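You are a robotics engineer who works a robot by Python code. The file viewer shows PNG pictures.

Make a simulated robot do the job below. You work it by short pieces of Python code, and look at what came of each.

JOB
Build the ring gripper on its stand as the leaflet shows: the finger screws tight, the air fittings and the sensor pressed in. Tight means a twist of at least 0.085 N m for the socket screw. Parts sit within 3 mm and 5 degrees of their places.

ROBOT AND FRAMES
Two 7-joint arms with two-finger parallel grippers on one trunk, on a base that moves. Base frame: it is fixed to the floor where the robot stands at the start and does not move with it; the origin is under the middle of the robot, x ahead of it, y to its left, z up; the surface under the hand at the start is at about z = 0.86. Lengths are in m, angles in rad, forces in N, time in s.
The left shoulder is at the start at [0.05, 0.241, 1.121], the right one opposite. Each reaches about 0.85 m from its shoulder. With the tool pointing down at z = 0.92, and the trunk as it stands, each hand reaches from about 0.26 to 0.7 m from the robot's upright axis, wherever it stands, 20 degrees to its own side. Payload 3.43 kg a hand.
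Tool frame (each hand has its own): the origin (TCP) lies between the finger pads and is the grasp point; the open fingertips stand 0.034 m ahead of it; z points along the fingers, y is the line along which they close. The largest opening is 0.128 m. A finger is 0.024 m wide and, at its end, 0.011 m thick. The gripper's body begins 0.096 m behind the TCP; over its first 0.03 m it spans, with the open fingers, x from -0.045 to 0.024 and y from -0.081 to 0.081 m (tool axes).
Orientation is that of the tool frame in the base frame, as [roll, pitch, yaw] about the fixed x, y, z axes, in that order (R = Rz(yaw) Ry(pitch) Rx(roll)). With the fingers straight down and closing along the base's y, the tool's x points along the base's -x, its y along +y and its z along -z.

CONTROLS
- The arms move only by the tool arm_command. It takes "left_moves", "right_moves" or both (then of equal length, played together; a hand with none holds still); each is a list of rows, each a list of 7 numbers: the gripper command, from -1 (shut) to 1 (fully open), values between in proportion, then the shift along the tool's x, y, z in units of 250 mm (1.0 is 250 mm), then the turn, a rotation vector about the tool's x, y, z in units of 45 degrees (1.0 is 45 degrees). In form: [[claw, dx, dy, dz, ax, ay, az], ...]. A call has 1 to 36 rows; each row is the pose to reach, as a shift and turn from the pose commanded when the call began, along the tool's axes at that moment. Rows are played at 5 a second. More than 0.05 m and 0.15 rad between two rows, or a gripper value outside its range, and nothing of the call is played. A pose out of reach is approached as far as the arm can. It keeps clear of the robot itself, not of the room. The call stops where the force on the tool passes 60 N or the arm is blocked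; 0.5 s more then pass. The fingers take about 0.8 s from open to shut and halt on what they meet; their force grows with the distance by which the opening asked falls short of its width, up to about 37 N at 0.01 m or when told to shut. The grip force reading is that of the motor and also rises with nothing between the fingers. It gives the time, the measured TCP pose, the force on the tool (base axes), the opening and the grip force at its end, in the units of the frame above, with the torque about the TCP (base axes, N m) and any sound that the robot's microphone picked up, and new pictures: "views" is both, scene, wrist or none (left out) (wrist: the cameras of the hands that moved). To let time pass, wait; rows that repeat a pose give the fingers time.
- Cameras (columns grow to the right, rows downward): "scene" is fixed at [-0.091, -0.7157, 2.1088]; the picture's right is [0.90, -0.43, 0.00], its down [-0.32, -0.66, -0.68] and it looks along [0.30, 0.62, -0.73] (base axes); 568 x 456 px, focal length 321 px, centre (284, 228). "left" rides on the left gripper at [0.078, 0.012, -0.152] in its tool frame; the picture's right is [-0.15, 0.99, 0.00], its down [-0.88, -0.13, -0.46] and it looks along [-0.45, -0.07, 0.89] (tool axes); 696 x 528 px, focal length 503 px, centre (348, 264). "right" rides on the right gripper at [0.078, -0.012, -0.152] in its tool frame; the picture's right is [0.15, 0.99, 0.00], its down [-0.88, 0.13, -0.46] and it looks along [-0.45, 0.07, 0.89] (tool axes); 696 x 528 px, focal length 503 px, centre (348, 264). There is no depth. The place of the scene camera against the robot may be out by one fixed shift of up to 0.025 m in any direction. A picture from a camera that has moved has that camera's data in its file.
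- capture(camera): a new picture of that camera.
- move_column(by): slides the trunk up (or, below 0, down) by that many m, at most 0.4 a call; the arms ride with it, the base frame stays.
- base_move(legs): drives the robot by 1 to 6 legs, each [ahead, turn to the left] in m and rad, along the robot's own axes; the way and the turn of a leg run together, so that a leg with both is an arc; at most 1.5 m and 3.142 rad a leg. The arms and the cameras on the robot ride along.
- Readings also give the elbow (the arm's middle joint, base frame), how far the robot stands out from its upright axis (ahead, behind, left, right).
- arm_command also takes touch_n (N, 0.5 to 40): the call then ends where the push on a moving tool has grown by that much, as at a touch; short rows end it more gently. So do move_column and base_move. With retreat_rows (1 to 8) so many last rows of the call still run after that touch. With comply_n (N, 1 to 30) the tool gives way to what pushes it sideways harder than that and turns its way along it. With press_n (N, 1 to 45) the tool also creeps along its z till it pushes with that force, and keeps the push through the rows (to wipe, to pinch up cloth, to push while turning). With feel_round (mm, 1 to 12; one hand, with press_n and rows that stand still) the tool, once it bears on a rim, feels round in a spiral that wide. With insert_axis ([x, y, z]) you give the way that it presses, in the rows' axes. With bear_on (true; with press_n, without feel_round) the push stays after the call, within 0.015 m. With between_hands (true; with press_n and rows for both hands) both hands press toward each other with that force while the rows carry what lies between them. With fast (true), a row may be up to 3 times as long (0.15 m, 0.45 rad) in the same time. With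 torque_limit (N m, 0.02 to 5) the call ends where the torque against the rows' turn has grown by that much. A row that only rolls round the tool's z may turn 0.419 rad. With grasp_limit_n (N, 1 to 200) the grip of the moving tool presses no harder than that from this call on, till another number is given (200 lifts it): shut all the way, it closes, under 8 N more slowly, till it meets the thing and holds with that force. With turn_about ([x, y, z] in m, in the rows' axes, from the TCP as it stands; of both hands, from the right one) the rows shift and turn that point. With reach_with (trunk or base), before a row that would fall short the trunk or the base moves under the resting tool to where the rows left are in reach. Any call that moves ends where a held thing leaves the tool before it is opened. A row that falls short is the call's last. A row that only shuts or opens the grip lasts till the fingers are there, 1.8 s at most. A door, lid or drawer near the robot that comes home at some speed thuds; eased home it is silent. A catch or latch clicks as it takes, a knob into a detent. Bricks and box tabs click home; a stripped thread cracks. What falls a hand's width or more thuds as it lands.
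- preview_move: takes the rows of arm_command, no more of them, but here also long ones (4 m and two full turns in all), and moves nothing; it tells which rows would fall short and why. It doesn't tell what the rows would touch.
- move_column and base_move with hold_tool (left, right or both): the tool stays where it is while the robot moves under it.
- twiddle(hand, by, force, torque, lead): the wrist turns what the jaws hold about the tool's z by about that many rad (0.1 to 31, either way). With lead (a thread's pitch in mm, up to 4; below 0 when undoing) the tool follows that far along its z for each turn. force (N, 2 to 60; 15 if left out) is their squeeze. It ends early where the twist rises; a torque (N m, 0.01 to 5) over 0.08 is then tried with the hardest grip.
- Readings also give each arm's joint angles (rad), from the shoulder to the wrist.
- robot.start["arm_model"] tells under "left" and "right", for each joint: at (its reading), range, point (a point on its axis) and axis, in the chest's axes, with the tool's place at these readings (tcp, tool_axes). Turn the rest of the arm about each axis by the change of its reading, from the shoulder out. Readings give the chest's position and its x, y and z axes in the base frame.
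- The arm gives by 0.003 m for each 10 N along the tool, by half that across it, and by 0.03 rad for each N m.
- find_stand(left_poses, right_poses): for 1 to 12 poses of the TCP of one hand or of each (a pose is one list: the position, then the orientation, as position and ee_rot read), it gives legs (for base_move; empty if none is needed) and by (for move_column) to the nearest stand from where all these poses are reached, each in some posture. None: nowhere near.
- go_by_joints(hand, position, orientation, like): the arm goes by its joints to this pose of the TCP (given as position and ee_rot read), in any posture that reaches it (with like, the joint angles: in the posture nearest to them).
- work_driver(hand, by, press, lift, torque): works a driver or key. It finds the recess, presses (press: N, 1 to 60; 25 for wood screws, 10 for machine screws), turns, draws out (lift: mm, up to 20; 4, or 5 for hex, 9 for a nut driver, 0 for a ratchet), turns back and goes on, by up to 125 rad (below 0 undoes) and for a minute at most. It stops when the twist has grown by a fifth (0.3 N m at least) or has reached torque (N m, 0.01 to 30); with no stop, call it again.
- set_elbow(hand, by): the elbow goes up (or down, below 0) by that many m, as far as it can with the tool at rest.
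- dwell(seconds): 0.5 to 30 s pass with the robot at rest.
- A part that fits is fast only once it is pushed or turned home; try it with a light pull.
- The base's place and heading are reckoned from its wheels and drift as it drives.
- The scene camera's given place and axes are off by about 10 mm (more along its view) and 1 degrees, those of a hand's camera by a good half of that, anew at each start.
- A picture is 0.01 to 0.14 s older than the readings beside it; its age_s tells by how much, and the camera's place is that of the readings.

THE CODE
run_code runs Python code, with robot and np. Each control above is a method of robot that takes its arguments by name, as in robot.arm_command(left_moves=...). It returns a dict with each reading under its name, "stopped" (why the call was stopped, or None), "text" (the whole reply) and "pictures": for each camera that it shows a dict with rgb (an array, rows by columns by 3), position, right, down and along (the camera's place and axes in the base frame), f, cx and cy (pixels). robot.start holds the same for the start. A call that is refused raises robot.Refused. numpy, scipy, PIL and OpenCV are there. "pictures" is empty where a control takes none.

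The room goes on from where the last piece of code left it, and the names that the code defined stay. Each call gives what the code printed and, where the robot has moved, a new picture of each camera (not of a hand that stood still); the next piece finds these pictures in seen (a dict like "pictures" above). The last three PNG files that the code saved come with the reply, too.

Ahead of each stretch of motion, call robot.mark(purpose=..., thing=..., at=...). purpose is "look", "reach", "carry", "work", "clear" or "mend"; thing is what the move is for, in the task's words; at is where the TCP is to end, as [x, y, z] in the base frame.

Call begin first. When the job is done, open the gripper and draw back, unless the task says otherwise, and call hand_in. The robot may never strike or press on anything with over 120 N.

Request:
begin()

```text
The code runs in /workdir/runs/start0.
time_s: 0.0
left_position: [0.3721, -0.0128, 1.1651]
left_ee_rot: [-3.141, -0.002, -3.141]
left_ft_force: [0.7, 0.3, 0.0]
left_ft_torque: [0.01, 0.03, -0.01]
left_gripper_width: 0.1279
left_gripper_force: 0.1
left_joint angles: [2.093, 0.113, -1.302, 1.375, 2.053, -1.955, 1.429]
left_elbow: [0.3164, 0.2591, 1.2796]
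right_position: [0.2721, -0.3939, 1.1548]
right_ee_rot: [3.14, 0.002, 3.141]
right_ft_force: [0.8, 0.3, -0.3]
right_ft_torque: [0.01, -0.01, 0.02]
right_gripper_width: 0.128
right_gripper_force: 0.0
right_joint angles: [0.339, 2.133, 0.236, 1.923, 2.318, -1.88, 0.443]
right_elbow: [0.0101, -0.5028, 1.2857]
trunk travel left (down, up): [-0.292, 0.109]
robot x, y, heading: [-0.0009, -0.0053, -0.002]
stands out: [0.417, 0.28, 0.322, 0.574]
chest position: [-0.0003, -0.0005, 1.1196]
chest axes: [[1.0, 0.0, 0.0], [0.0, 1.0, 0.0], [0.0, 0.0, 1.0]]
at 0 s; pictures: scene, right, left
```

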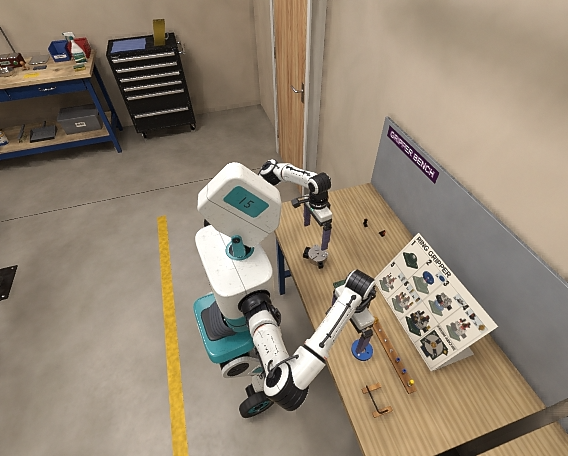

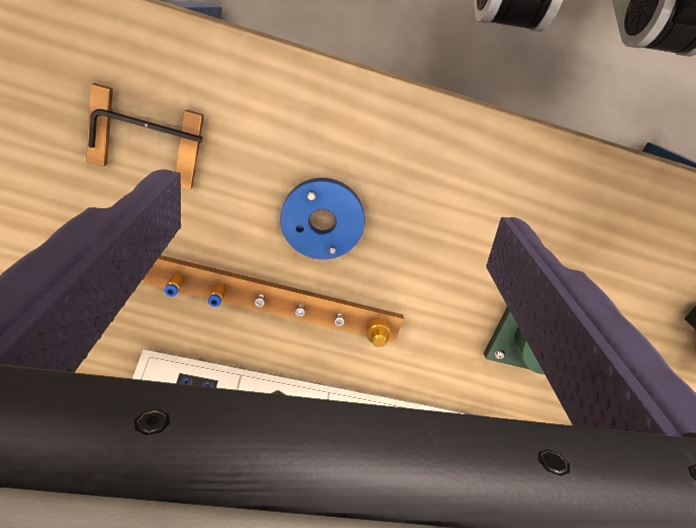

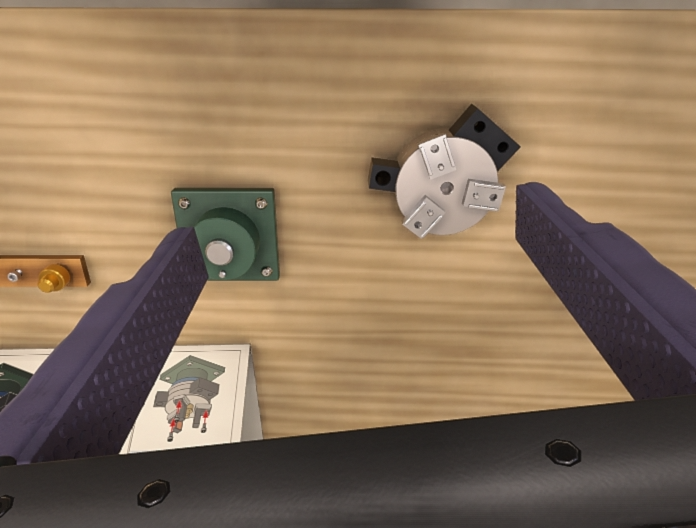

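```python
from PIL import Image
import cv2
print(robot.start.keys())
P=robot.start['pictures']
for k,v in P.items():
    print(k,{a:(b if a!='rgb' else b.shape) for a,b in v.items()})
def crop(p,x0,y0,x1,y1,s,name):
    im=Image.fromarray(p['rgb'] if isinstance(p,dict) else p).crop((x0,y0,x1,y1))
    im=im.resize((int((x1-x0)*s),int((y1-y0)*s)),Image.LANCZOS); im.save(name)
crop(P['scene'],360,220,510,380,6,'a.png')
crop(P['scene'],280,180,460,430,4,'b.png')
print(robot.start['arm_model'])
```

```text
dict_keys(['stopped', 'text', 'time_s', 'left_position', 'left_ee_rot', 'left_ft_force', 'left_ft_torque', 'left_gripper_width', 'left_gripper_force', 'left_joint angles', 'left_elbow', 'right_position', 'right_ee_rot', 'right_ft_force', 'right_ft_torque', 'right_gripper_width', 'right_gripper_force', 'right_joint angles', 'right_elbow', 'trunk travel left (down, up)', 'robot x, y, heading', 'stands out', 'chest position', 'chest axes', 'pictures', 'arm_model'])
scene {'position': array([-0.091 , -0.7157,  2.1088]), 'right': array([ 0.9017, -0.4323,  0.    ]), 'down': array([-0.315 , -0.6571, -0.6848]), 'along': array([ 0.296 ,  0.6175, -0.7287]), 'f': 321.4, 'cx': 284.0, 'cy': 228.0, 'age_s': 0.087, 'rgb': (456, 568, 3)}
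right {'position': array([ 0.1974, -0.4041,  1.3071]), 'right': array([-1.476e-01,  9.890e-01,  8.000e-04]), 'down': array([0.8806, 0.1311, 0.4554]), 'along': array([ 0.4503,  0.068 , -0.8903]), 'f': 502.9, 'cx': 348.0, 'cy': 264.0, 'age_s': 0.044, 'rgb': (528, 696, 3)}
left {'position': array([2.959e-01, 1.000e-04, 1.316e+00]), 'right': array([ 1.463e-01,  9.892e-01, -8.000e-04]), 'down': array([ 0.8801, -0.1299,  0.4566]), 'along': array([ 0.4516, -0.0675, -0.8896]), 'f': 502.9, 'cx': 348.0, 'cy': 264.0, 'age_s': 0.038, 'rgb': (528, 696, 3)}
{'left': {'at': [2.09195, 0.1138, -1.30184, 1.37602, 2.05338, -1.95547, 1.42995], 'range': [[-1.15192, 2.96706], [-0.40143, 2.56563], [-2.56563, 2.56563], [0.03491, 2.51327], [-2.86234, 2.86234], [-2.00713, 2.00713], [-3.00197, 3.00197]], 'point': [[0.05, 0.1767, 0.0], [0.05, 0.2411, 0.0], [0.1301, 0.2517, 0.046], [0.3164, 0.2572, 0.159], [0.3459, 0.175, 0.2037], [0.3725, -0.0122, 0.2802], [0.3725, -0.0122, 0.2252]], 'axis': [[0.0, -1.0, 0.0], [-0.4979, 0.0, 0.8673], [-0.8616, -0.1135, -0.4947], [0.5061, -0.2639, -0.8211], [-0.1302, 0.9177, -0.3753], [-0.9901, -0.1404, 0.0], [0.0, 0.0, 1.0]], 'slides': [False, False, False, False, False, False, False], 'tcp': [0.3725, -0.0122, 0.0442], 'tool_axes': [[-1.0, 0.0, 0.0], [0.0, 1.0, 0.0], [0.0, 0.0, -1.0]]}, 'right': {'at': [0.33824, 2.13262, 0.23475, 1.92318, 2.31745, -1.87937, 0.44314], 'range': [[-1.15192, 2.96706], [-0.40143, 2.56563], [-2.56563, 2.56563], [0.03491, 2.51327], [-2.86234, 2.86234], [-2.00713, 2.00713], [-3.00197, 3.00197]], 'point': [[0.05, -0.1768, 0.0], [0.05, -0.2412, 0.0], [0.0336, -0.3199, 0.0467], [0.0122, -0.501, 0.166], [0.0974, -0.4768, 0.2081], [0.273, -0.3935, 0.27], [0.273, -0.3935, 0.215]], 'axis': [[0.0, -1.0, 0.0], [-0.9434, 0.0, -0.3318], [-0.1768, -0.8463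, 0.5026], [-0.4925, 0.5182, 0.6992], [0.8608, 0.4084, 0.3037], [0.4286, -0.9035, 0.0001], [0.0001, -0.0001, -1.0]], 'slides': [False, False, False, False, False, False, False], 'tcp': [0.2731, -0.3935, 0.034], 'tool_axes': [[-1.0, 0.0001, -0.0001], [0.0001, 1.0, -0.0001], [0.0001, -0.0001, -1.0]]}}
at 0 s; pictures: a.png, b.png
```

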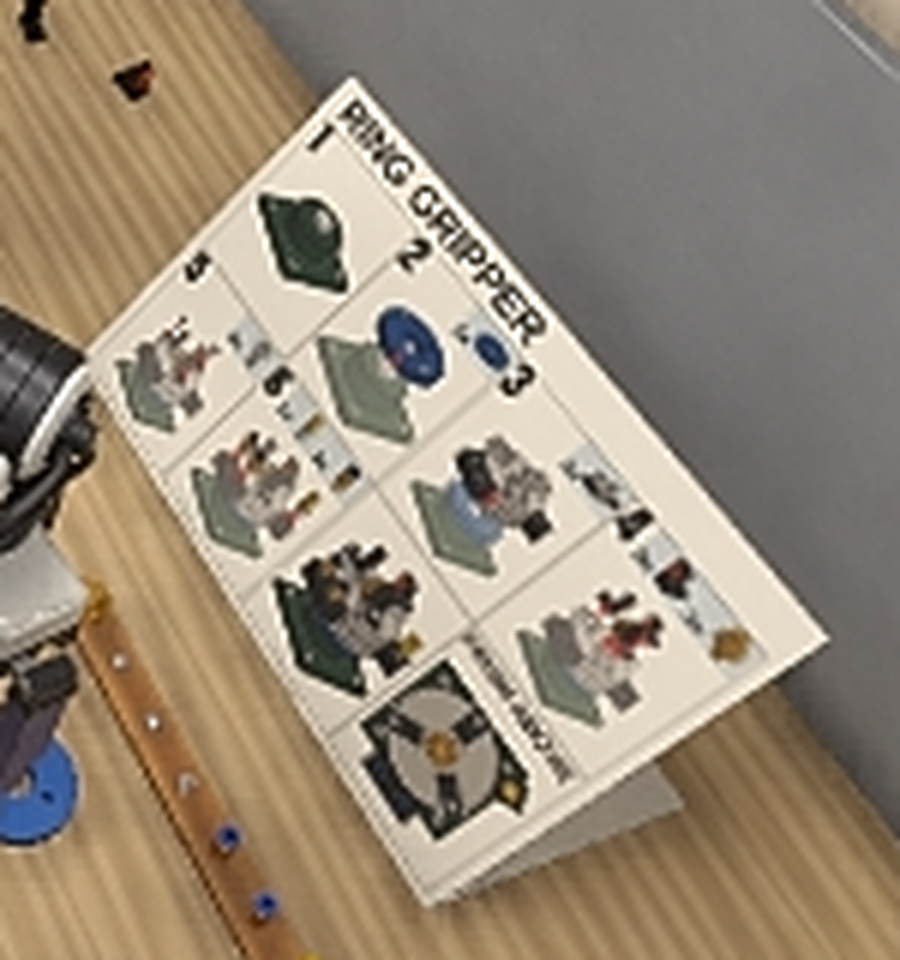

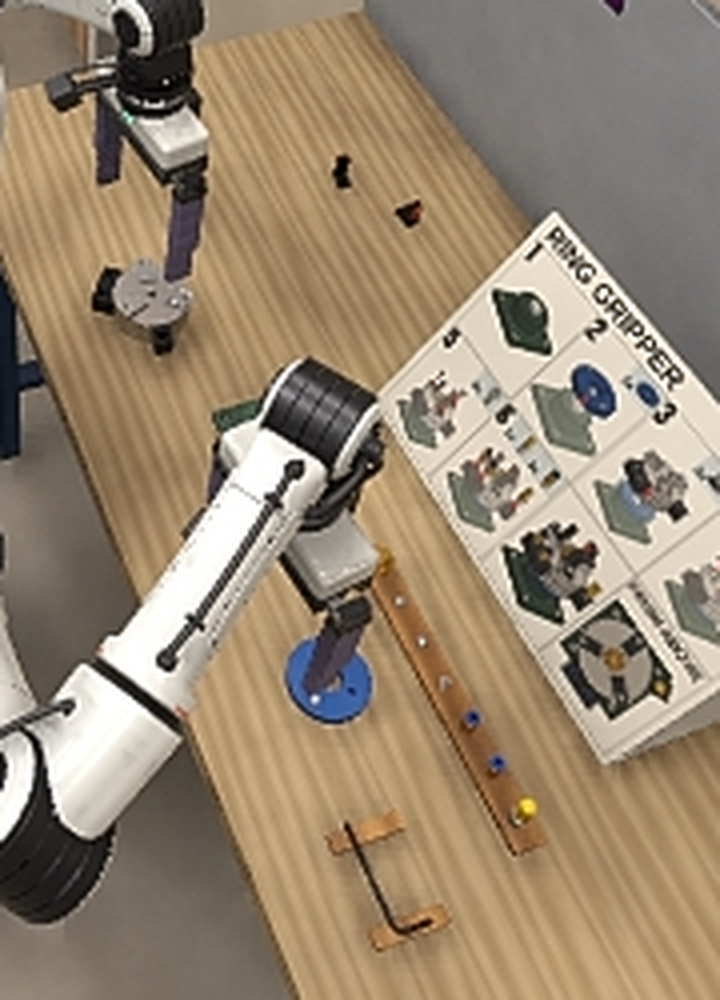

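```python
from scipy.spatial.transform import Rotation as Rot
def ray(p,u,v):
    d=p['along']+p['right']*(u-p['cx'])/p['f']+p['down']*(v-p['cy'])/p['f']
    return np.array(p['position']),d/np.linalg.norm(d)
def bp(p,u,v,z):
    o,d=ray(p,u,v); return o+d*(z-o[2])/d[2]
def proj(p,X):
    X=np.asarray(X,float); d=X-p['position']; z=d@p['along']
    return np.stack([p['cx']+p['f']*(d@p['right'])/z,p['cy']+p['f']*(d@p['down'])/z],-1)
def tri(obs):
    A=np.zeros((3,3));b=np.zeros(3)
    for p,u,v in obs:
        o,d=ray(p,u,v);M=np.eye(3)-np.outer(d,d);A+=M;b+=M@o
    X=np.linalg.solve(A,b)
    return X,[np.round(proj(p,X)-[u,v],1) for p,u,v in obs]
np.set_printoptions(precision=4,suppress=True,linewidth=150)
L,Rr,S=P['left'],P['right'],P['scene']
print('nose tip',tri([(L,48,285),(Rr,380,339)]))
print('screw',tri([(L,13,276),(Rr,339,321)]))
print('stand screw',tri([(L,185,204)]*1+[(Rr,499,354)]))
for n,p,u,v in [('stand c1',L,172,189),('c2',L,274,189),('c3',L,279,280),('body',L,447,187),('blue',Rr,322,219),('key',Rr,146,124),('leaf corner',L,250,344),('leaf c',Rr,143,350),('f1',S,366,223),('f2',S,382,233),('leafS1',S,375,279),('leafS2',S,431,371),('standR',Rr,485,357),('sensor',S,411,383)]:
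    print(n,bp(p,u,v,0.86))
crop(L,340,80,560,260,4,'a.png')
crop(L,140,160,320,300,5,'b.png')
crop(Rr,60,60,420,370,3,'c.png')
```

```text
nose tip (array([ 0.4927, -0.3271,  0.8854]), [array([ 0.2, -1.5]), array([-0.4,  1.5])])
screw (array([ 0.486 , -0.3702,  0.8699]), [array([ 0. , -0.4]), array([-0.1,  0.4])])
stand screw (array([ 0.4656, -0.1906,  0.8733]), [array([-7.1, 30.9]), array([ 14.1, -25.7])])
stand c1 [ 0.4241 -0.1877  0.86  ]
c2 [ 0.4382 -0.0921  0.86  ]
c3 [ 0.5354 -0.108   0.86  ]
body [0.4601 0.07   0.86  ]
blue [ 0.3795 -0.4016  0.86  ]
key [ 0.3136 -0.5648  0.86  ]
leaf corner [ 0.6103 -0.1567  0.86  ]
leaf c [ 0.5611 -0.5761  0.86  ]
f1 [0.8324 0.1842 0.86  ]
f2 [0.8651 0.0874 0.86  ]
leafS1 [ 0.6566 -0.1328  0.86  ]
leafS2 [ 0.5957 -0.5617  0.86  ]
standR [ 0.5153 -0.2034  0.86  ]
sensor [ 0.4991 -0.5627  0.86  ]
at 0 s; pictures: a.png, b.png, c.png
```

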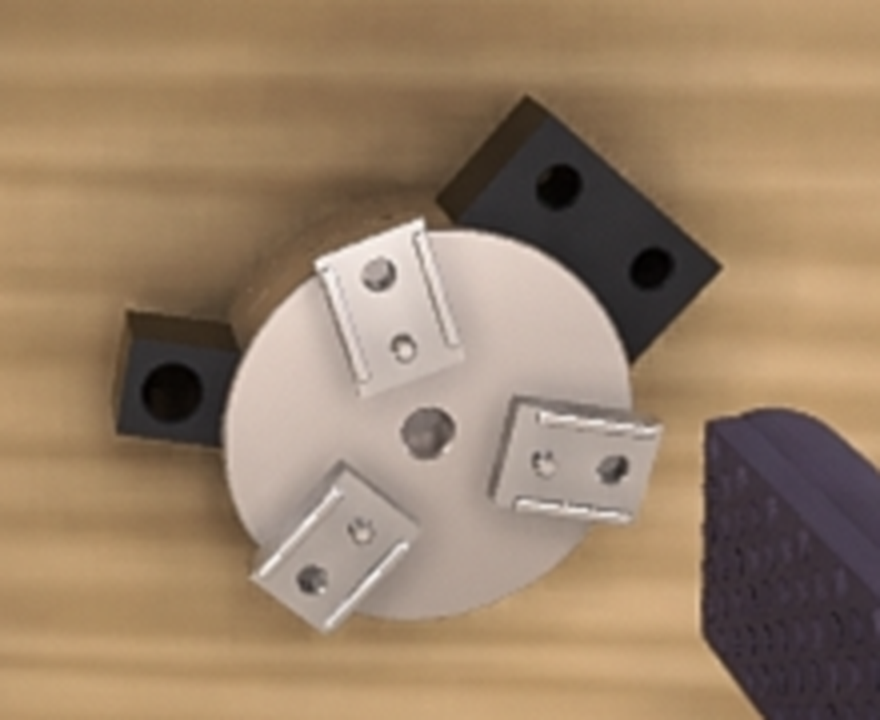

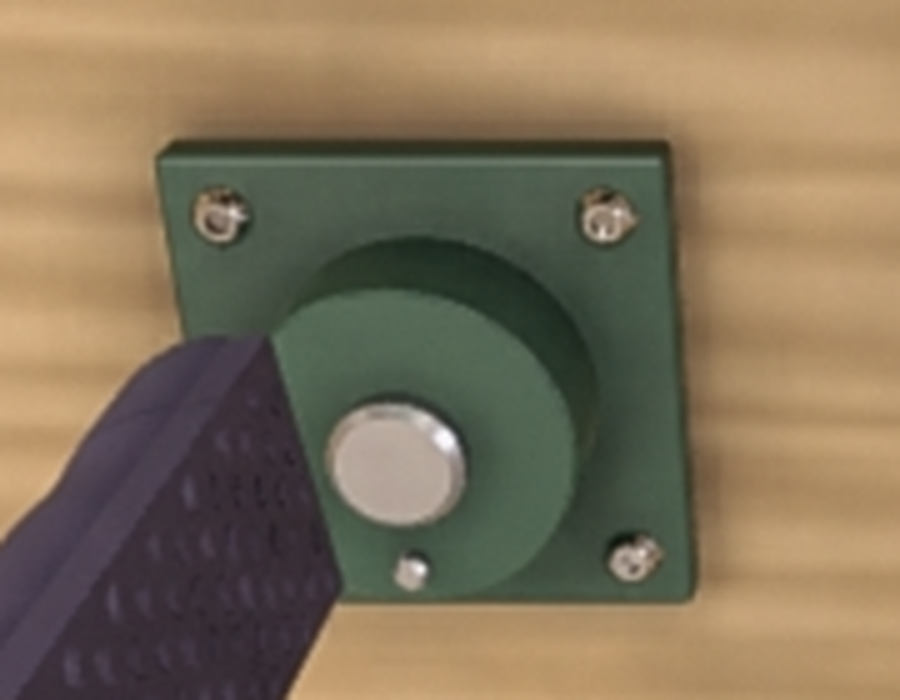

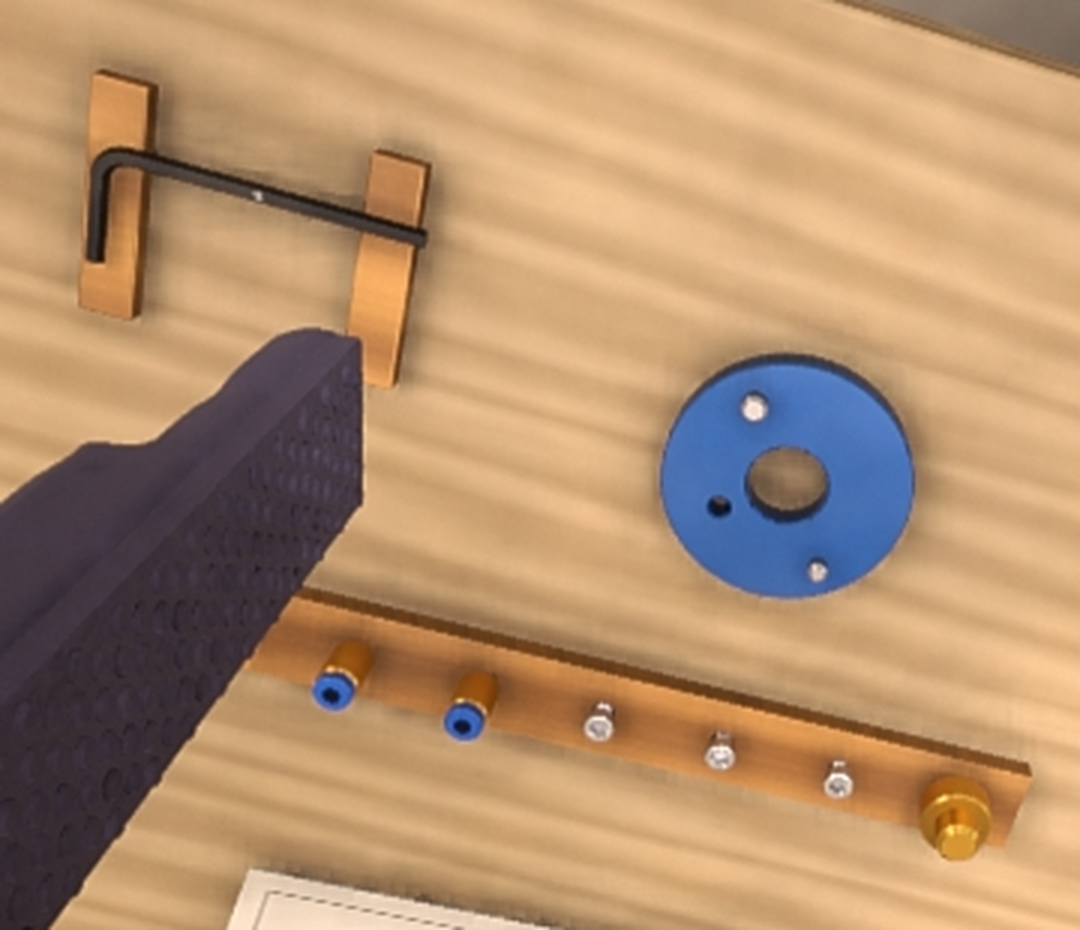

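```python
def cap(c,n=1):
    ps=[robot.capture(camera=c)['pictures'][c] for i in range(n)]
    p=dict(ps[0]); p['rgb']=np.mean([q['rgb'].astype(float) for q in ps],0).round().astype(np.uint8); return p
r=robot.capture(camera='scene'); print(r.keys(), r['text'])
S=cap('scene',6)
crop(S,280,180,420,300,7,'a.png')
# rectify leaflet
src=np.float32([[418.7,232.5],[498,326],[431.5,371],[374,279.5]])
dst=np.float32([[0,0],[1260,0],[1260,890],[0,890]])
H=cv2.getPerspectiveTransform(src-0.5,dst)
Image.fromarray(cv2.warpPerspective(S['rgb'],H,(1260,890),flags=cv2.INTER_LANCZOS4)).save('b.png')
crop(S,340,320,450,430,8,'c.png')
```

```text
dict_keys(['stopped', 'text', 'taken', 'pictures']) taken
at 0 s; pictures: a.png, b.png, c.png
```

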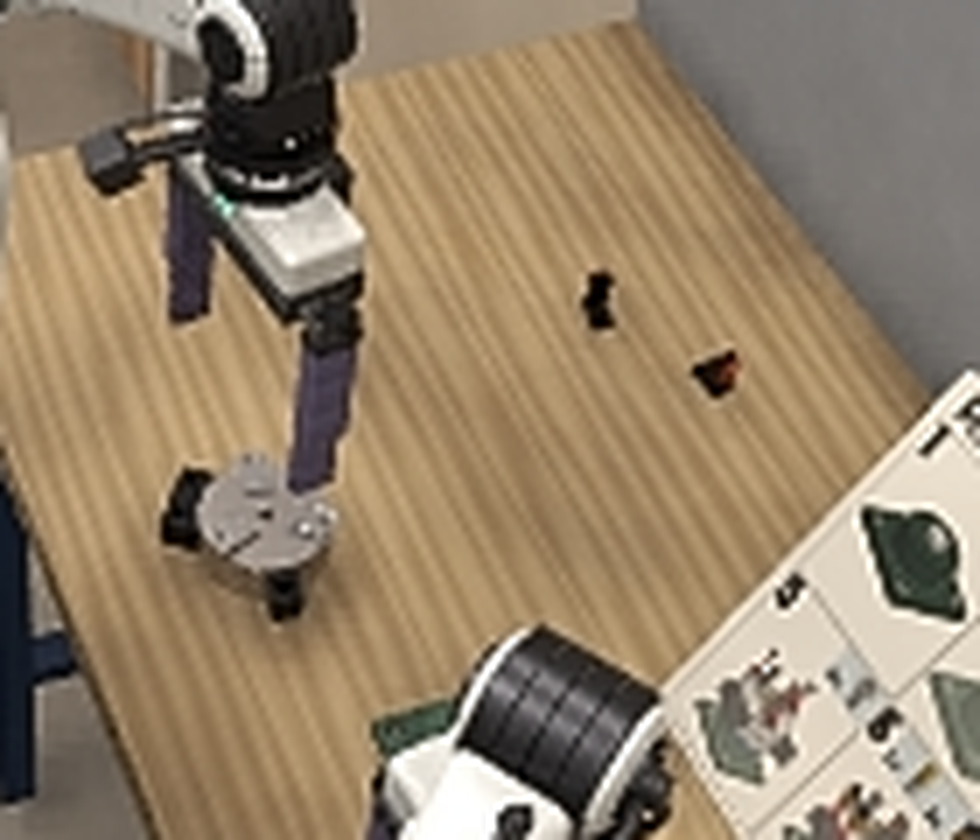

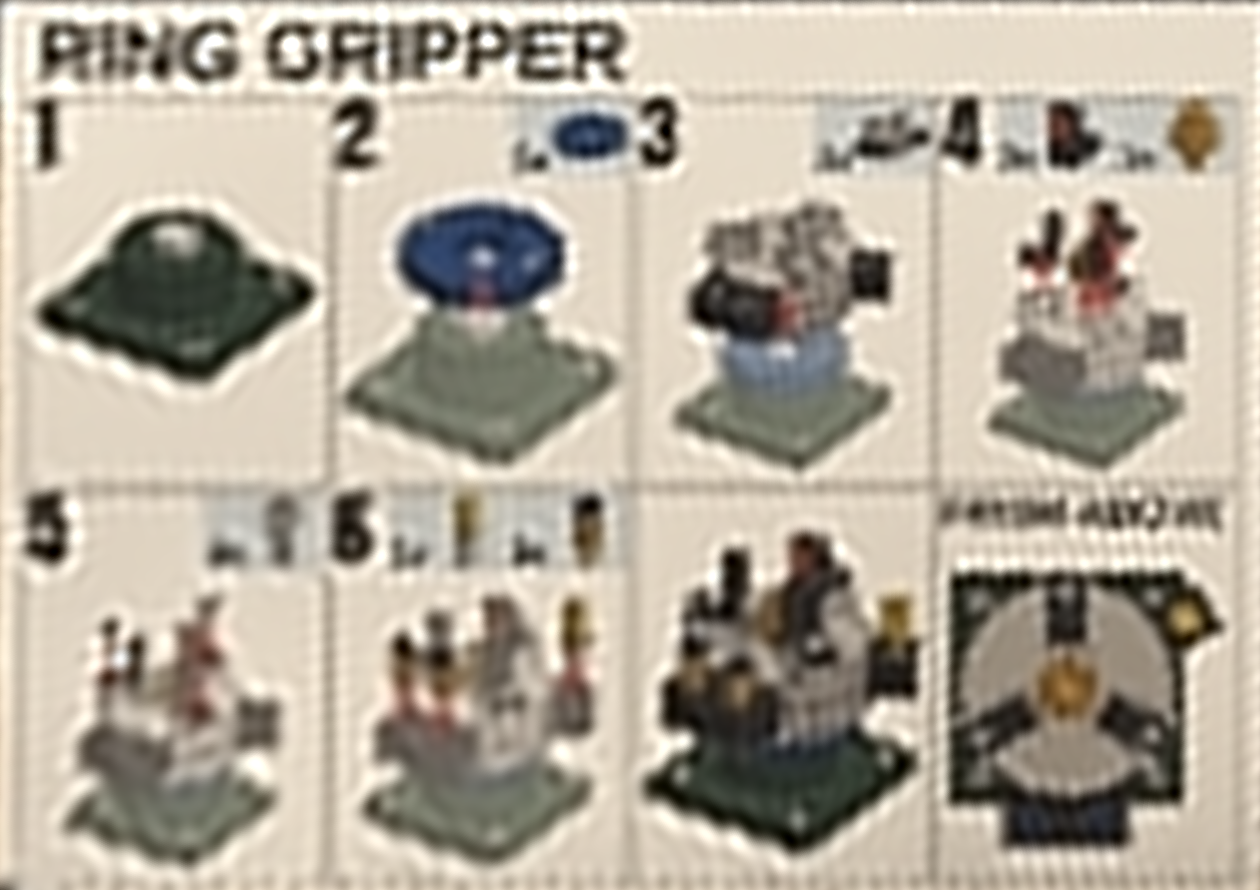

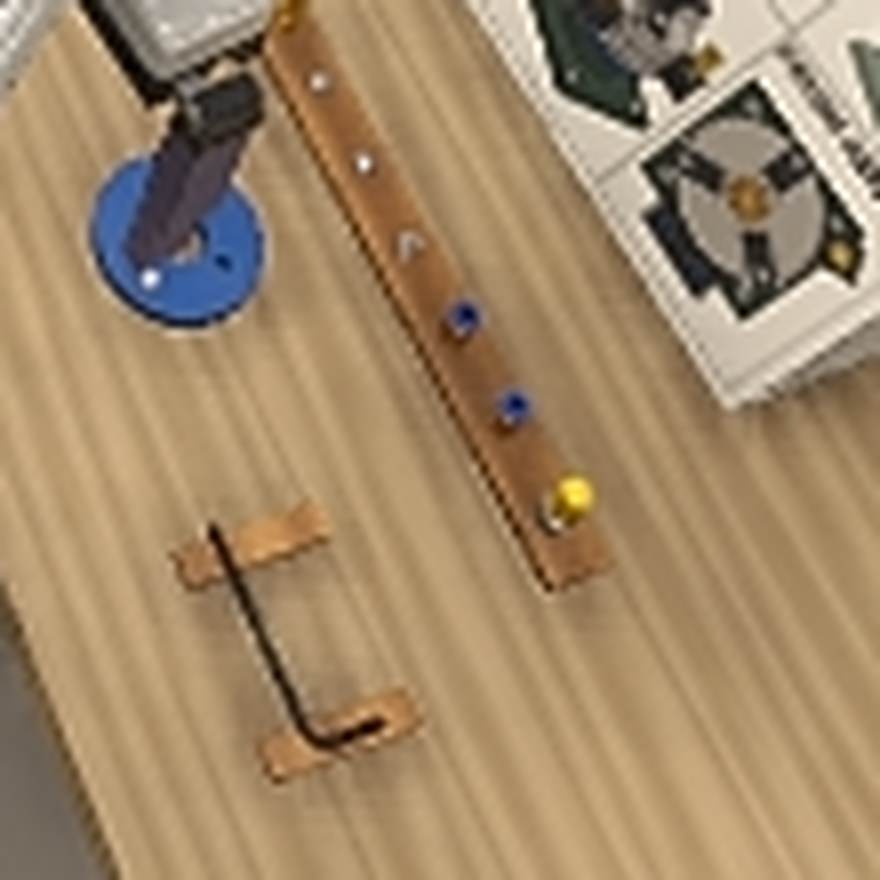

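```python
import time
from scipy.optimize import least_squares
# scene camera correction from points known through hand cameras
pts=[(bp(Rr,143,350,0.86),(431.5,371)),(bp(Rr,322,219,0.868),(362.3,350)),(bp(L,447,187,0.905),(318,253.3)),(bp(L,274,189,0.86),(333.5,283.5)),
     (bp(Rr,339,321,0.88),(379.8,330.2)),(bp(Rr,260,302,0.88),(391,350.5)),(bp(Rr,202,139,0.88),(366.5,385.5))]
def Sadj(x):
    p=dict(S); p['position']=S['position']+x[:3]; R=Rot.from_rotvec(x[3:]).as_matrix()
    for k in('right','down','along'): p[k]=R@S[k]
    return p
res=least_squares(lambda x:np.concatenate([proj(Sadj(x),X)-uv for X,uv in pts]+[x[:3]/0.02*0.5,x[3:]/0.02*0.5]),np.zeros(6))
sx=res.x;print(sx,res.fun)
S2=Sadj(sx)
for n,u,v in [('f1',365.5,223),('f2',382.3,233.3)]: print(n,bp(S2,u,v,0.87))
B2=bp(Rr,143,350,0.86);B1=bp(L,250,344,0.86)
for z in (1.0,1.05,1.08,1.1,1.12): 
    T2=bp(S2,498,326,z);T1=bp(S2,418.7,232.5,z);print(z,T1,T2,np.linalg.norm(T1-T2),np.linalg.norm(T2-B2),(T2-B2)@(B1-B2))
print('edge',bp(L,0,9,0.86),bp(L,695,10,0.86),bp(Rr,170,3,0.86),bp(Rr,695,168,0.86))
print('feet',bp(Rr,221,8,0.0),bp(Rr,645,144,0.0),bp(Rr,221,8,0.8),bp(Rr,645,144,0.8),'wheel',bp(Rr,520,28,0.1),bp(Rr,660,52,0.1))
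print('back',bp(S2,371,183,0.86),bp(S2,545,405,0.86))
```

```text
[ 0.0061 -0.001  -0.0066 -0.0043  0.0241 -0.0052] [ 0.0523  0.3723  0.2085  0.4864 -0.2822 -0.4671 -0.1801  0.2838  0.1672  0.7083 -0.1664 -0.2413  0.131  -1.0812  0.1513 -0.0249 -0.1652 -0.1063
  0.6017 -0.1307]
f1 [0.7806 0.1447 0.87  ]
f2 [0.8139 0.0472 0.87  ]
1.0 [ 0.8681 -0.1037  1.    ] [ 0.8113 -0.5772  1.    ] 0.4769055484926006 0.2867243144794942 0.011875628308876753
1.05 [ 0.8249 -0.1315  1.05  ] [ 0.7706 -0.5835  1.05  ] 0.4552711299760539 0.28296826129497726 0.007220642564390263
1.08 [ 0.7989 -0.1482  1.08  ] [ 0.7462 -0.5873  1.08  ] 0.44229047886612605 0.2877714863112595 0.004427651117698352
1.1 [ 0.7816 -0.1593  1.1   ] [ 0.73   -0.5898  1.1   ] 0.43363671145950744 0.2937979202730386 0.0025656568199037646
1.12 [ 0.7644 -0.1704  1.12  ] [ 0.7137 -0.5924  1.12  ] 0.42498294405288894 0.3019333765036867 0.000703662522109127
edge [ 0.2569 -0.2791  0.86  ] [0.3399 0.277  0.86  ] [ 0.2155 -0.543   0.86  ] [ 0.28  -0.072  0.86 ]
feet [ 0.2432 -0.6935  0.    ] [0.3977 0.4086 0.    ] [ 0.2152 -0.5164  0.8   ] [ 0.2751 -0.0888  0.8   ] wheel [ 0.1827 -0.0271  0.1   ] [0.1835 0.2948 0.1   ]
back [1.0092 0.4059 0.86  ] [ 0.8281 -0.8321  0.86  ]
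at 0 s; pictures: none, as the robot has not moved
```

```python
from scipy.spatial.transform import Slerp
import pickle
st=dict(robot.start)
GR={'left':1.0,'right':1.0}
def upd(r):
    for k,v in r.items():
        if k!='pictures': st[k]=v
    return r
def pos(h): return np.array(st[h+'_position'],float)
def rot(h): return Rot.from_euler('xyz',st[h+'_ee_rot'])
R0=Rot.from_matrix([[-1,0,0],[0,1,0],[0,0,-1]])
def down(yaw=0,pitch=0,roll=0):
    # yaw about vertical (deg); pitch>0: fingers lean away from the camera side (forward); roll about the hand's forward axis
    return Rot.from_euler('z',yaw,degrees=True)*Rot.from_euler('y',-pitch,degrees=True)*Rot.from_euler('x',roll,degrees=True)*R0
def ypr(R):
    e=(R*R0.inv()).as_euler('ZYX',degrees=True); return np.array([e[0],-e[1],e[2]])
def gw(w): return float(np.clip(w/0.064-1,-1,1))
def show(h):
    print(h,'t',st['time_s'],'p',pos(h),'ypr',ypr(rot(h)).round(2),'F',st[h+'_ft_force'],'T',st[h+'_ft_torque'],'w',st[h+'_gripper_width'],'gf',st[h+'_gripper_force'],'q',st[h+'_joint angles'],'stop',st['stopped'])
def path(h,wps,v=0.18,w=0.6,blend=0.04,n=None):
    """wps: list of (p,R or None[,grip]); returns list of (p,R,g) at 5 Hz, eased and with rounded corners"""
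    ps=[pos(h)];Rs=[rot(h)];gs=[GR[h]]
    for wp in wps:
        ps.append(np.array(wp[0],float));Rs.append(wp[1] if wp[1] is not None else Rs[-1]);gs.append(wp[2] if len(wp)>2 and wp[2] is not None else gs[-1])
    T=[0]
    for i in range(1,len(ps)):
        T.append(T[-1]+max(np.linalg.norm(ps[i]-ps[i-1])/v,(Rs[i]*Rs[i-1].inv()).magnitude()/w,0.02))
    T=np.array(T);ps=np.array(ps);sl=Slerp(T,Rot.concatenate(Rs))
    ta=min(0.4,T[-1]);tot=T[-1]+ta
    if n is None: n=max(1,int(np.ceil(tot/0.2)))
    out=[]
    for k in range(1,n+1):
        t=tot*k/n
        s=t*t/(2*ta) if t<ta else (T[-1]-(tot-t)**2/(2*ta) if t>tot-ta else t-ta/2)
        s=min(max(s,0),T[-1]);b=min(blend/v,s,T[-1]-s)
        ss=np.clip(s+np.linspace(-b,b,9),0,T[-1])
        p=np.mean([[np.interp(x,T,ps[:,j]) for j in range(3)] for x in ss],0)
        out.append((p,sl(ss).mean(),float(np.interp(s,T,gs))))
    return out
def torows(h,pl):
    p0=pos(h);Ri=rot(h).inv()
    return [[g]+list(Ri.apply(p-p0)/0.25)+list((Ri*R).as_rotvec()/(np.pi/4)) for p,R,g in pl]
def go(h,wps,v=0.18,w=0.6,blend=0.04,prev=False,hold=0,quiet=False,**kw):
    pl=path(h,wps,v,w,blend); pl+= [pl[-1]]*hold
    if prev:
        if len(pl)>36: pl=[pl[i] for i in np.linspace(0,len(pl)-1,36).astype(int)]
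        r=robot.preview_move(**{h+'_moves':torows(h,pl)});print(len(pl),r['text']);return r
    while pl:
        c,pl=pl[:36],pl[36:]
        r=upd(robot.arm_command(**{h+'_moves':torows(h,c)},**kw));GR[h]=c[-1][2]
        if r['stopped']: break
    if not quiet: show(h)
    return r
def go2(wl,wr,v=0.18,w=0.6,blend=0.04,prev=False,**kw):
    n=max(len(path('left',wl,v,w,blend)),len(path('right',wr,v,w,blend)))
    a=path('left',wl,v,w,blend,n);b=path('right',wr,v,w,blend,n)
    if prev:
        ix=np.linspace(0,n-1,min(n,36)).astype(int)
        r=robot.preview_move(left_moves=torows('left',[a[i] for i in ix]),right_moves=torows('right',[b[i] for i in ix]));print(n,r['text']);return r
    while a:
        ca,a,cb,b=a[:36],a[36:],b[:36],b[36:]
        r=upd(robot.arm_command(left_moves=torows('left',ca),right_moves=torows('right',cb),**kw));GR['left']=ca[-1][2];GR['right']=cb[-1][2]
        if r['stopped']: break
    show('left');show('right');return r
V={}
def snap(h,name,n=4):
    p=cap(h,n)
    if h!='scene':
        p['tp']=pos(h);p['tR']=rot(h);p['w']=st[h+'_gripper_width']
    p['h']=h;p['base']=list(st['robot x, y, heading']);V[name]=p
    pickle.dump(V,open('V.pkl','wb'));return p
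snap('left','L0');snap('right','R0');snap('scene','S0')
tg=[0.50,-0.37,1.13]
r=go('right',[(tg,down(-12,38))],prev=True)
robot.mark(purpose='look',thing='leaflet',at=tg)
r=go('right',[(tg,down(-12,38))]);print(r['text'])
p=snap('right','R1',6)
Image.fromarray(p['rgb'][::-1,::-1]).resize((1392,1056),Image.LANCZOS).save('a.png')
```

```text
9 every row is in reach
right t 2.3 p [ 0.4997 -0.3712  1.1295] ypr [-11.78  37.87  -0.26] F [0.2, -1.2, 0.0] T [-0.02, 0.02, 0.01] w 0.128 gf 0.1 q [-0.089, 2.297, 0.328, 1.936, 1.827, -1.002, 0.857] stop None
time_s: 2.3
left_position: [0.3721, -0.0129, 1.1651]
left_ee_rot: [-3.141, -0.002, -3.141]
left_ft_force: [-0.5, -0.4, -0.4]
left_ft_torque: [-0.02, 0.0, 0.0]
left_gripper_width: 0.1279
left_gripper_force: 0.0
left_joint angles: [2.091, 0.113, -1.302, 1.377, 2.053, -1.955, 1.429]
left_elbow: [0.3164, 0.2591, 1.2796]
right_position: [0.4997, -0.3712, 1.1295]
right_ee_rot: [-3.137, 0.661, 2.936]
right_ft_force: [0.2, -1.2, 0.0]
right_ft_torque: [-0.02, 0.02, 0.01]
right_gripper_width: 0.128
right_gripper_force: 0.1
right_joint angles: [-0.089, 2.297, 0.328, 1.936, 1.827, -1.002, 0.857]
right_elbow: [0.087, -0.4689, 1.3284]
right joints allow a turn about the tool's z of: [2.269, -3.84]
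trunk travel left (down, up): [-0.292, 0.109]
robot x, y, heading: [-0.0009, -0.0053, -0.002]
stands out: [0.545, 0.28, 0.322, 0.543]
chest position: [-0.0002, -0.0005, 1.1199]
chest axes: [[1.0, 0.0, -0.0001], [0.0, 1.0, 0.0], [0.0001, 0.0, 1.0]]
at 2 s; pictures: scene, right, a.png
```

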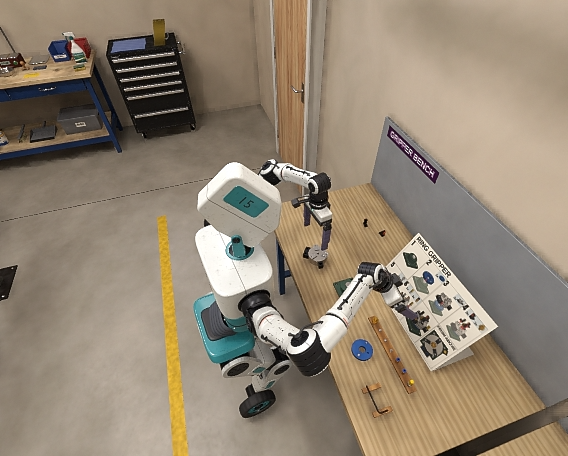

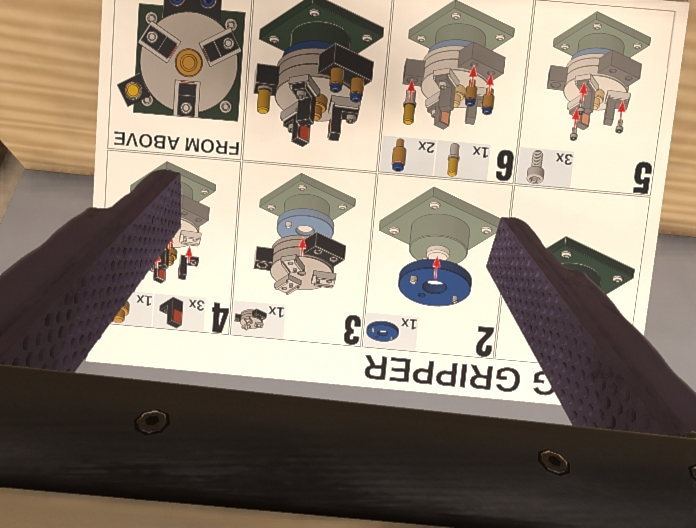

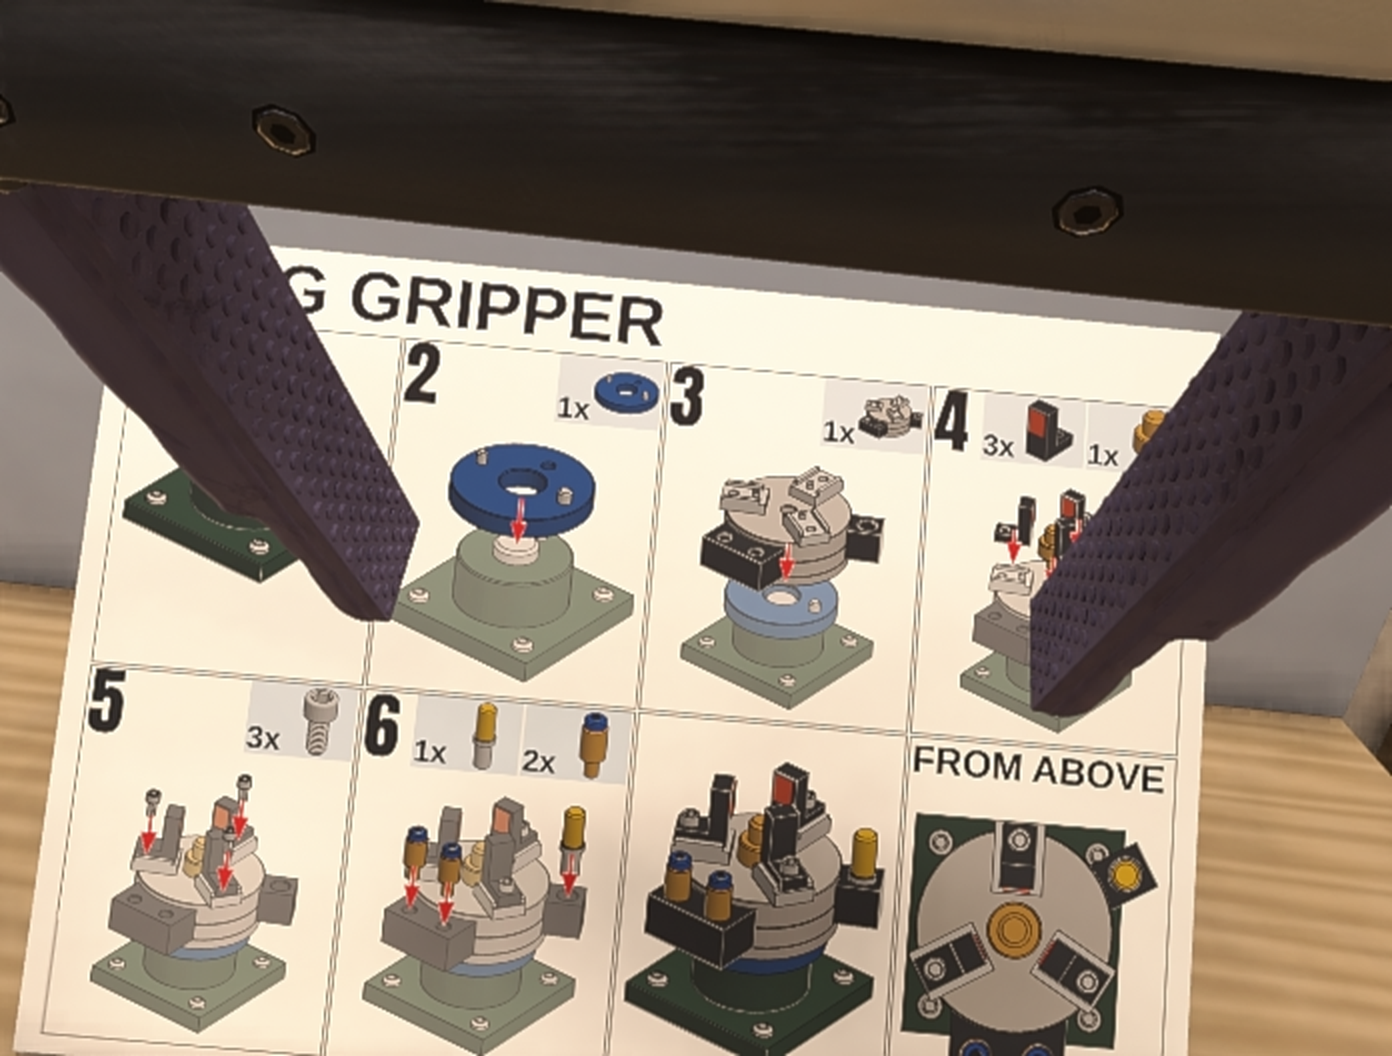

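```python
im=V['R1']['rgb'][::-1,::-1].copy()
crop(im,190,170,600,370,3.4,'a.png')
crop(im,300,350,600,528,4.5,'b.png')
crop(im,30,335,320,528,4.5,'c.png')
snap('scene','S1');
```

```text
at 2 s; pictures: a.png, b.png, c.png
```

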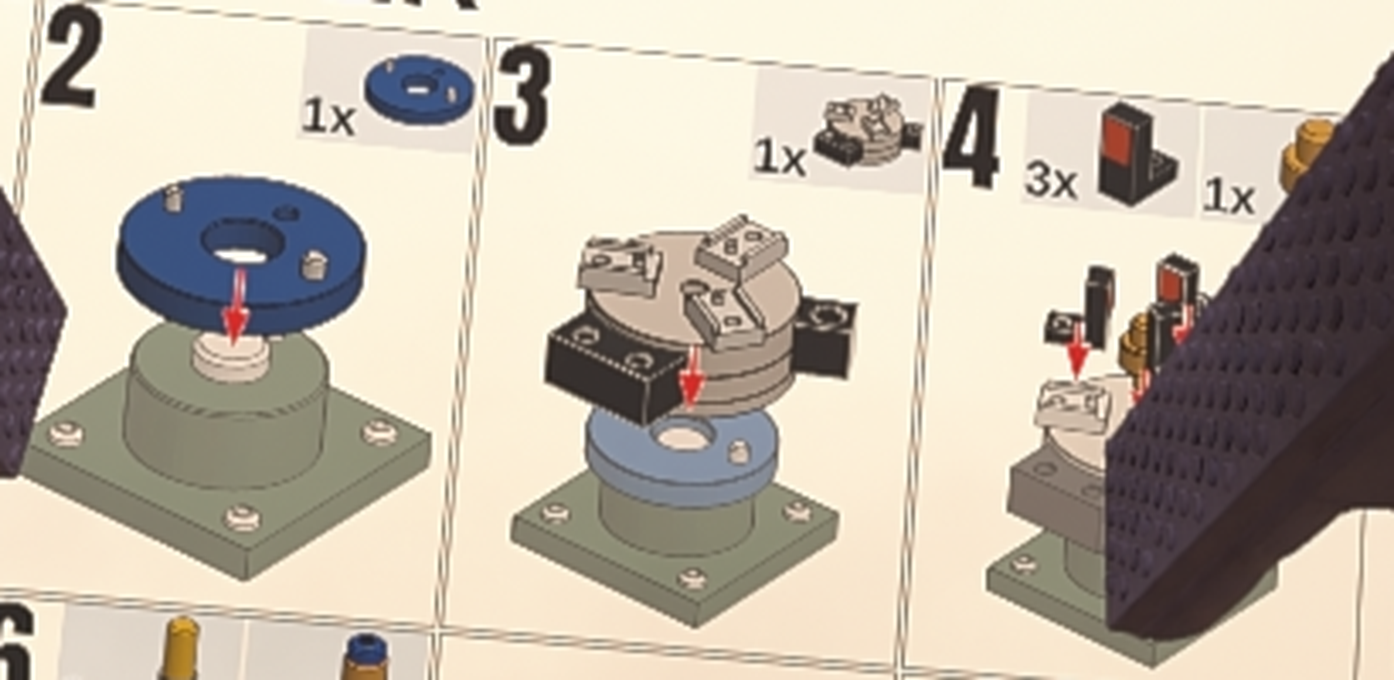

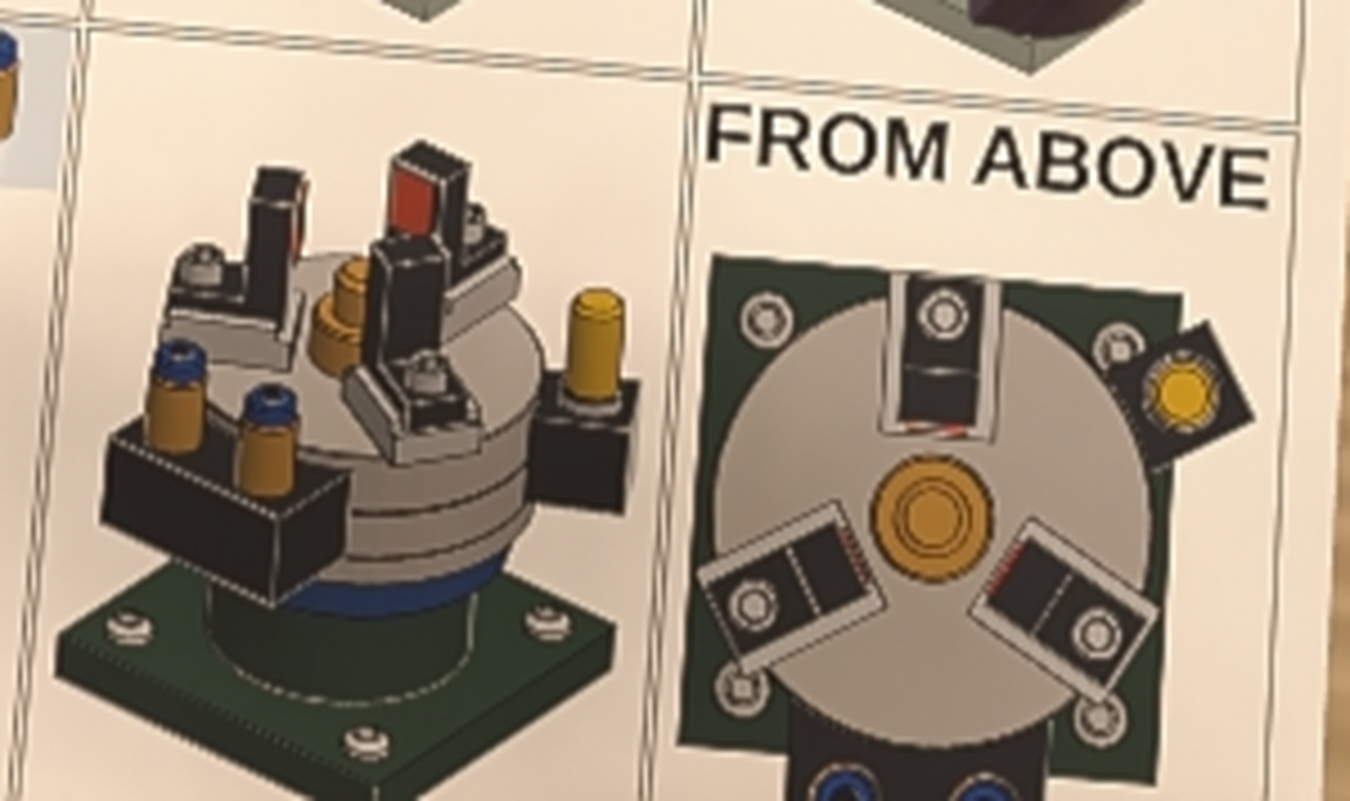

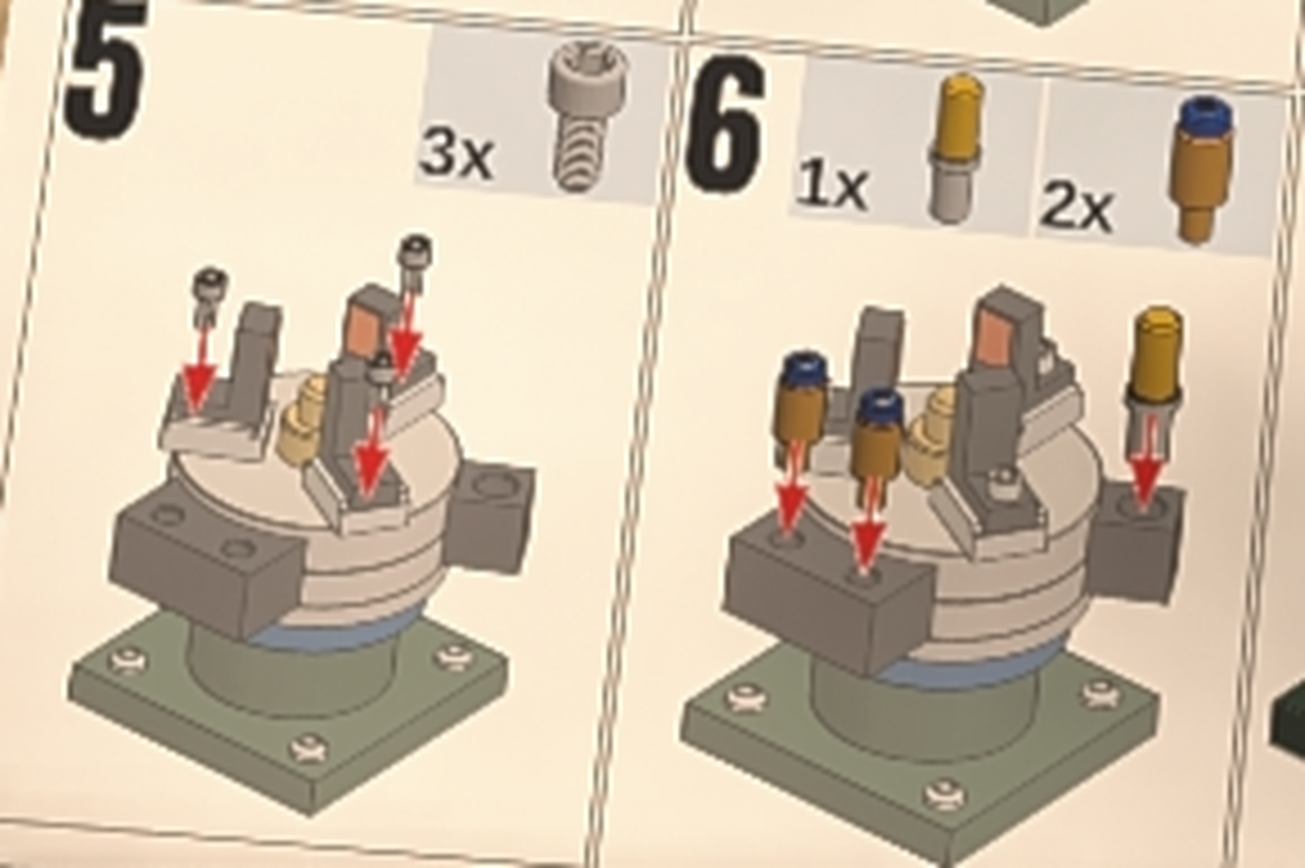

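```python
def intool(p):
    Ri=p['tR'].inv()
    return Ri.apply(p['position']-p['tp']),np.array([Ri.apply(p[k]) for k in('right','down','along')])
for n in('R0','R1','L0'):
    p=V[n];print(n,*intool(p))
    print([proj(p,p['tp']+p['tR'].apply([x,y,0.034])).round(1) for y in(-0.064,0.064) for x in(0.012,-0.012)])
from PIL import ImageDraw
def zoom(p,c,r=30,s=None,marks=(),gamma=1.0,size=480,lines=()):
    im=p['rgb'] if isinstance(p,dict) else p
    x0,y0=int(round(c[0]-r)),int(round(c[1]-r));s=size/(2*r)
    a=(255*(im/255.)**gamma).astype(np.uint8)
    I=Image.fromarray(a).crop((x0,y0,x0+2*r,y0+2*r)).resize((size,size),Image.BICUBIC);d=ImageDraw.Draw(I)
    stp=5 if r<=20 else (10 if r<=60 else 20 if r<=130 else 50)
    for u in range((x0//stp+1)*stp,x0+2*r,stp): d.line([((u-x0)*s,0),((u-x0)*s,6)],fill=(0,255,0));d.text(((u-x0)*s-8,7),str(u),fill=(0,255,0))
    for u in range((y0//stp+1)*stp,y0+2*r,stp): d.line([(0,(u-y0)*s),(6,(u-y0)*s)],fill=(0,255,0));d.text((8,(u-y0)*s-5),str(u),fill=(0,255,0))
    for m in marks:
        x,y=(m[0]-x0)*s,(m[1]-y0)*s;d.line([(x-4,y),(x+4,y)],fill=(255,0,0));d.line([(x,y-4),(x,y+4)],fill=(255,0,0))
    for l in lines: d.line([((m[0]-x0)*s,(m[1]-y0)*s) for m in l],fill=(0,255,255))
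    return I
def sheet(ims,name,cols=3):
    w,h=ims[0].size;rows=(len(ims)+cols-1)//cols;I=Image.new('RGB',(w*min(cols,len(ims)),h*rows))
    for i,m in enumerate(ims): I.paste(m,(w*(i%cols),h*(i//cols)))
    I.save(name)
ims=[]
for n in('R0','L0'):
    p=V[n]
    for y in(-0.064,0.064):
        m=[proj(p,p['tp']+p['tR'].apply([x,y,z])) for x in(0.012,-0.012) for z in (0.034,0.02,0)]
        ims.append(zoom(p,np.mean(m,0),60,marks=m,gamma=0.6,size=600))
sheet(ims,'a.png',2)
```

```text
R0 [ 0.0744 -0.01   -0.1525] [[ 0.1482  0.9889  0.0005]
 [-0.8814  0.1323 -0.4534]
 [-0.4485  0.0668  0.8913]]
[array([182.9, 167.1]), array([182.9, 225.2]), array([509.7, 214.1]), array([492.9, 267.3])]
R1 [ 0.0751 -0.0117 -0.1504] [[ 0.1476  0.9891 -0.0016]
 [-0.8814  0.1307 -0.4542]
 [-0.4489  0.0686  0.8909]]
[array([184.7, 171.1]), array([184.6, 229.4]), array([513.9, 217.8]), array([496.8, 271.1])]
L0 [ 0.0765  0.0129 -0.1508] [[-0.1469  0.9891 -0.0001]
 [-0.8791 -0.1307 -0.4583]
 [-0.4533 -0.0672  0.8887]]
[array([179.5, 218.6]), array([196.7, 271.6]), array([506.9, 172.3]), array([507.2, 230.1])]
at 2 s; pictures: a.png
```

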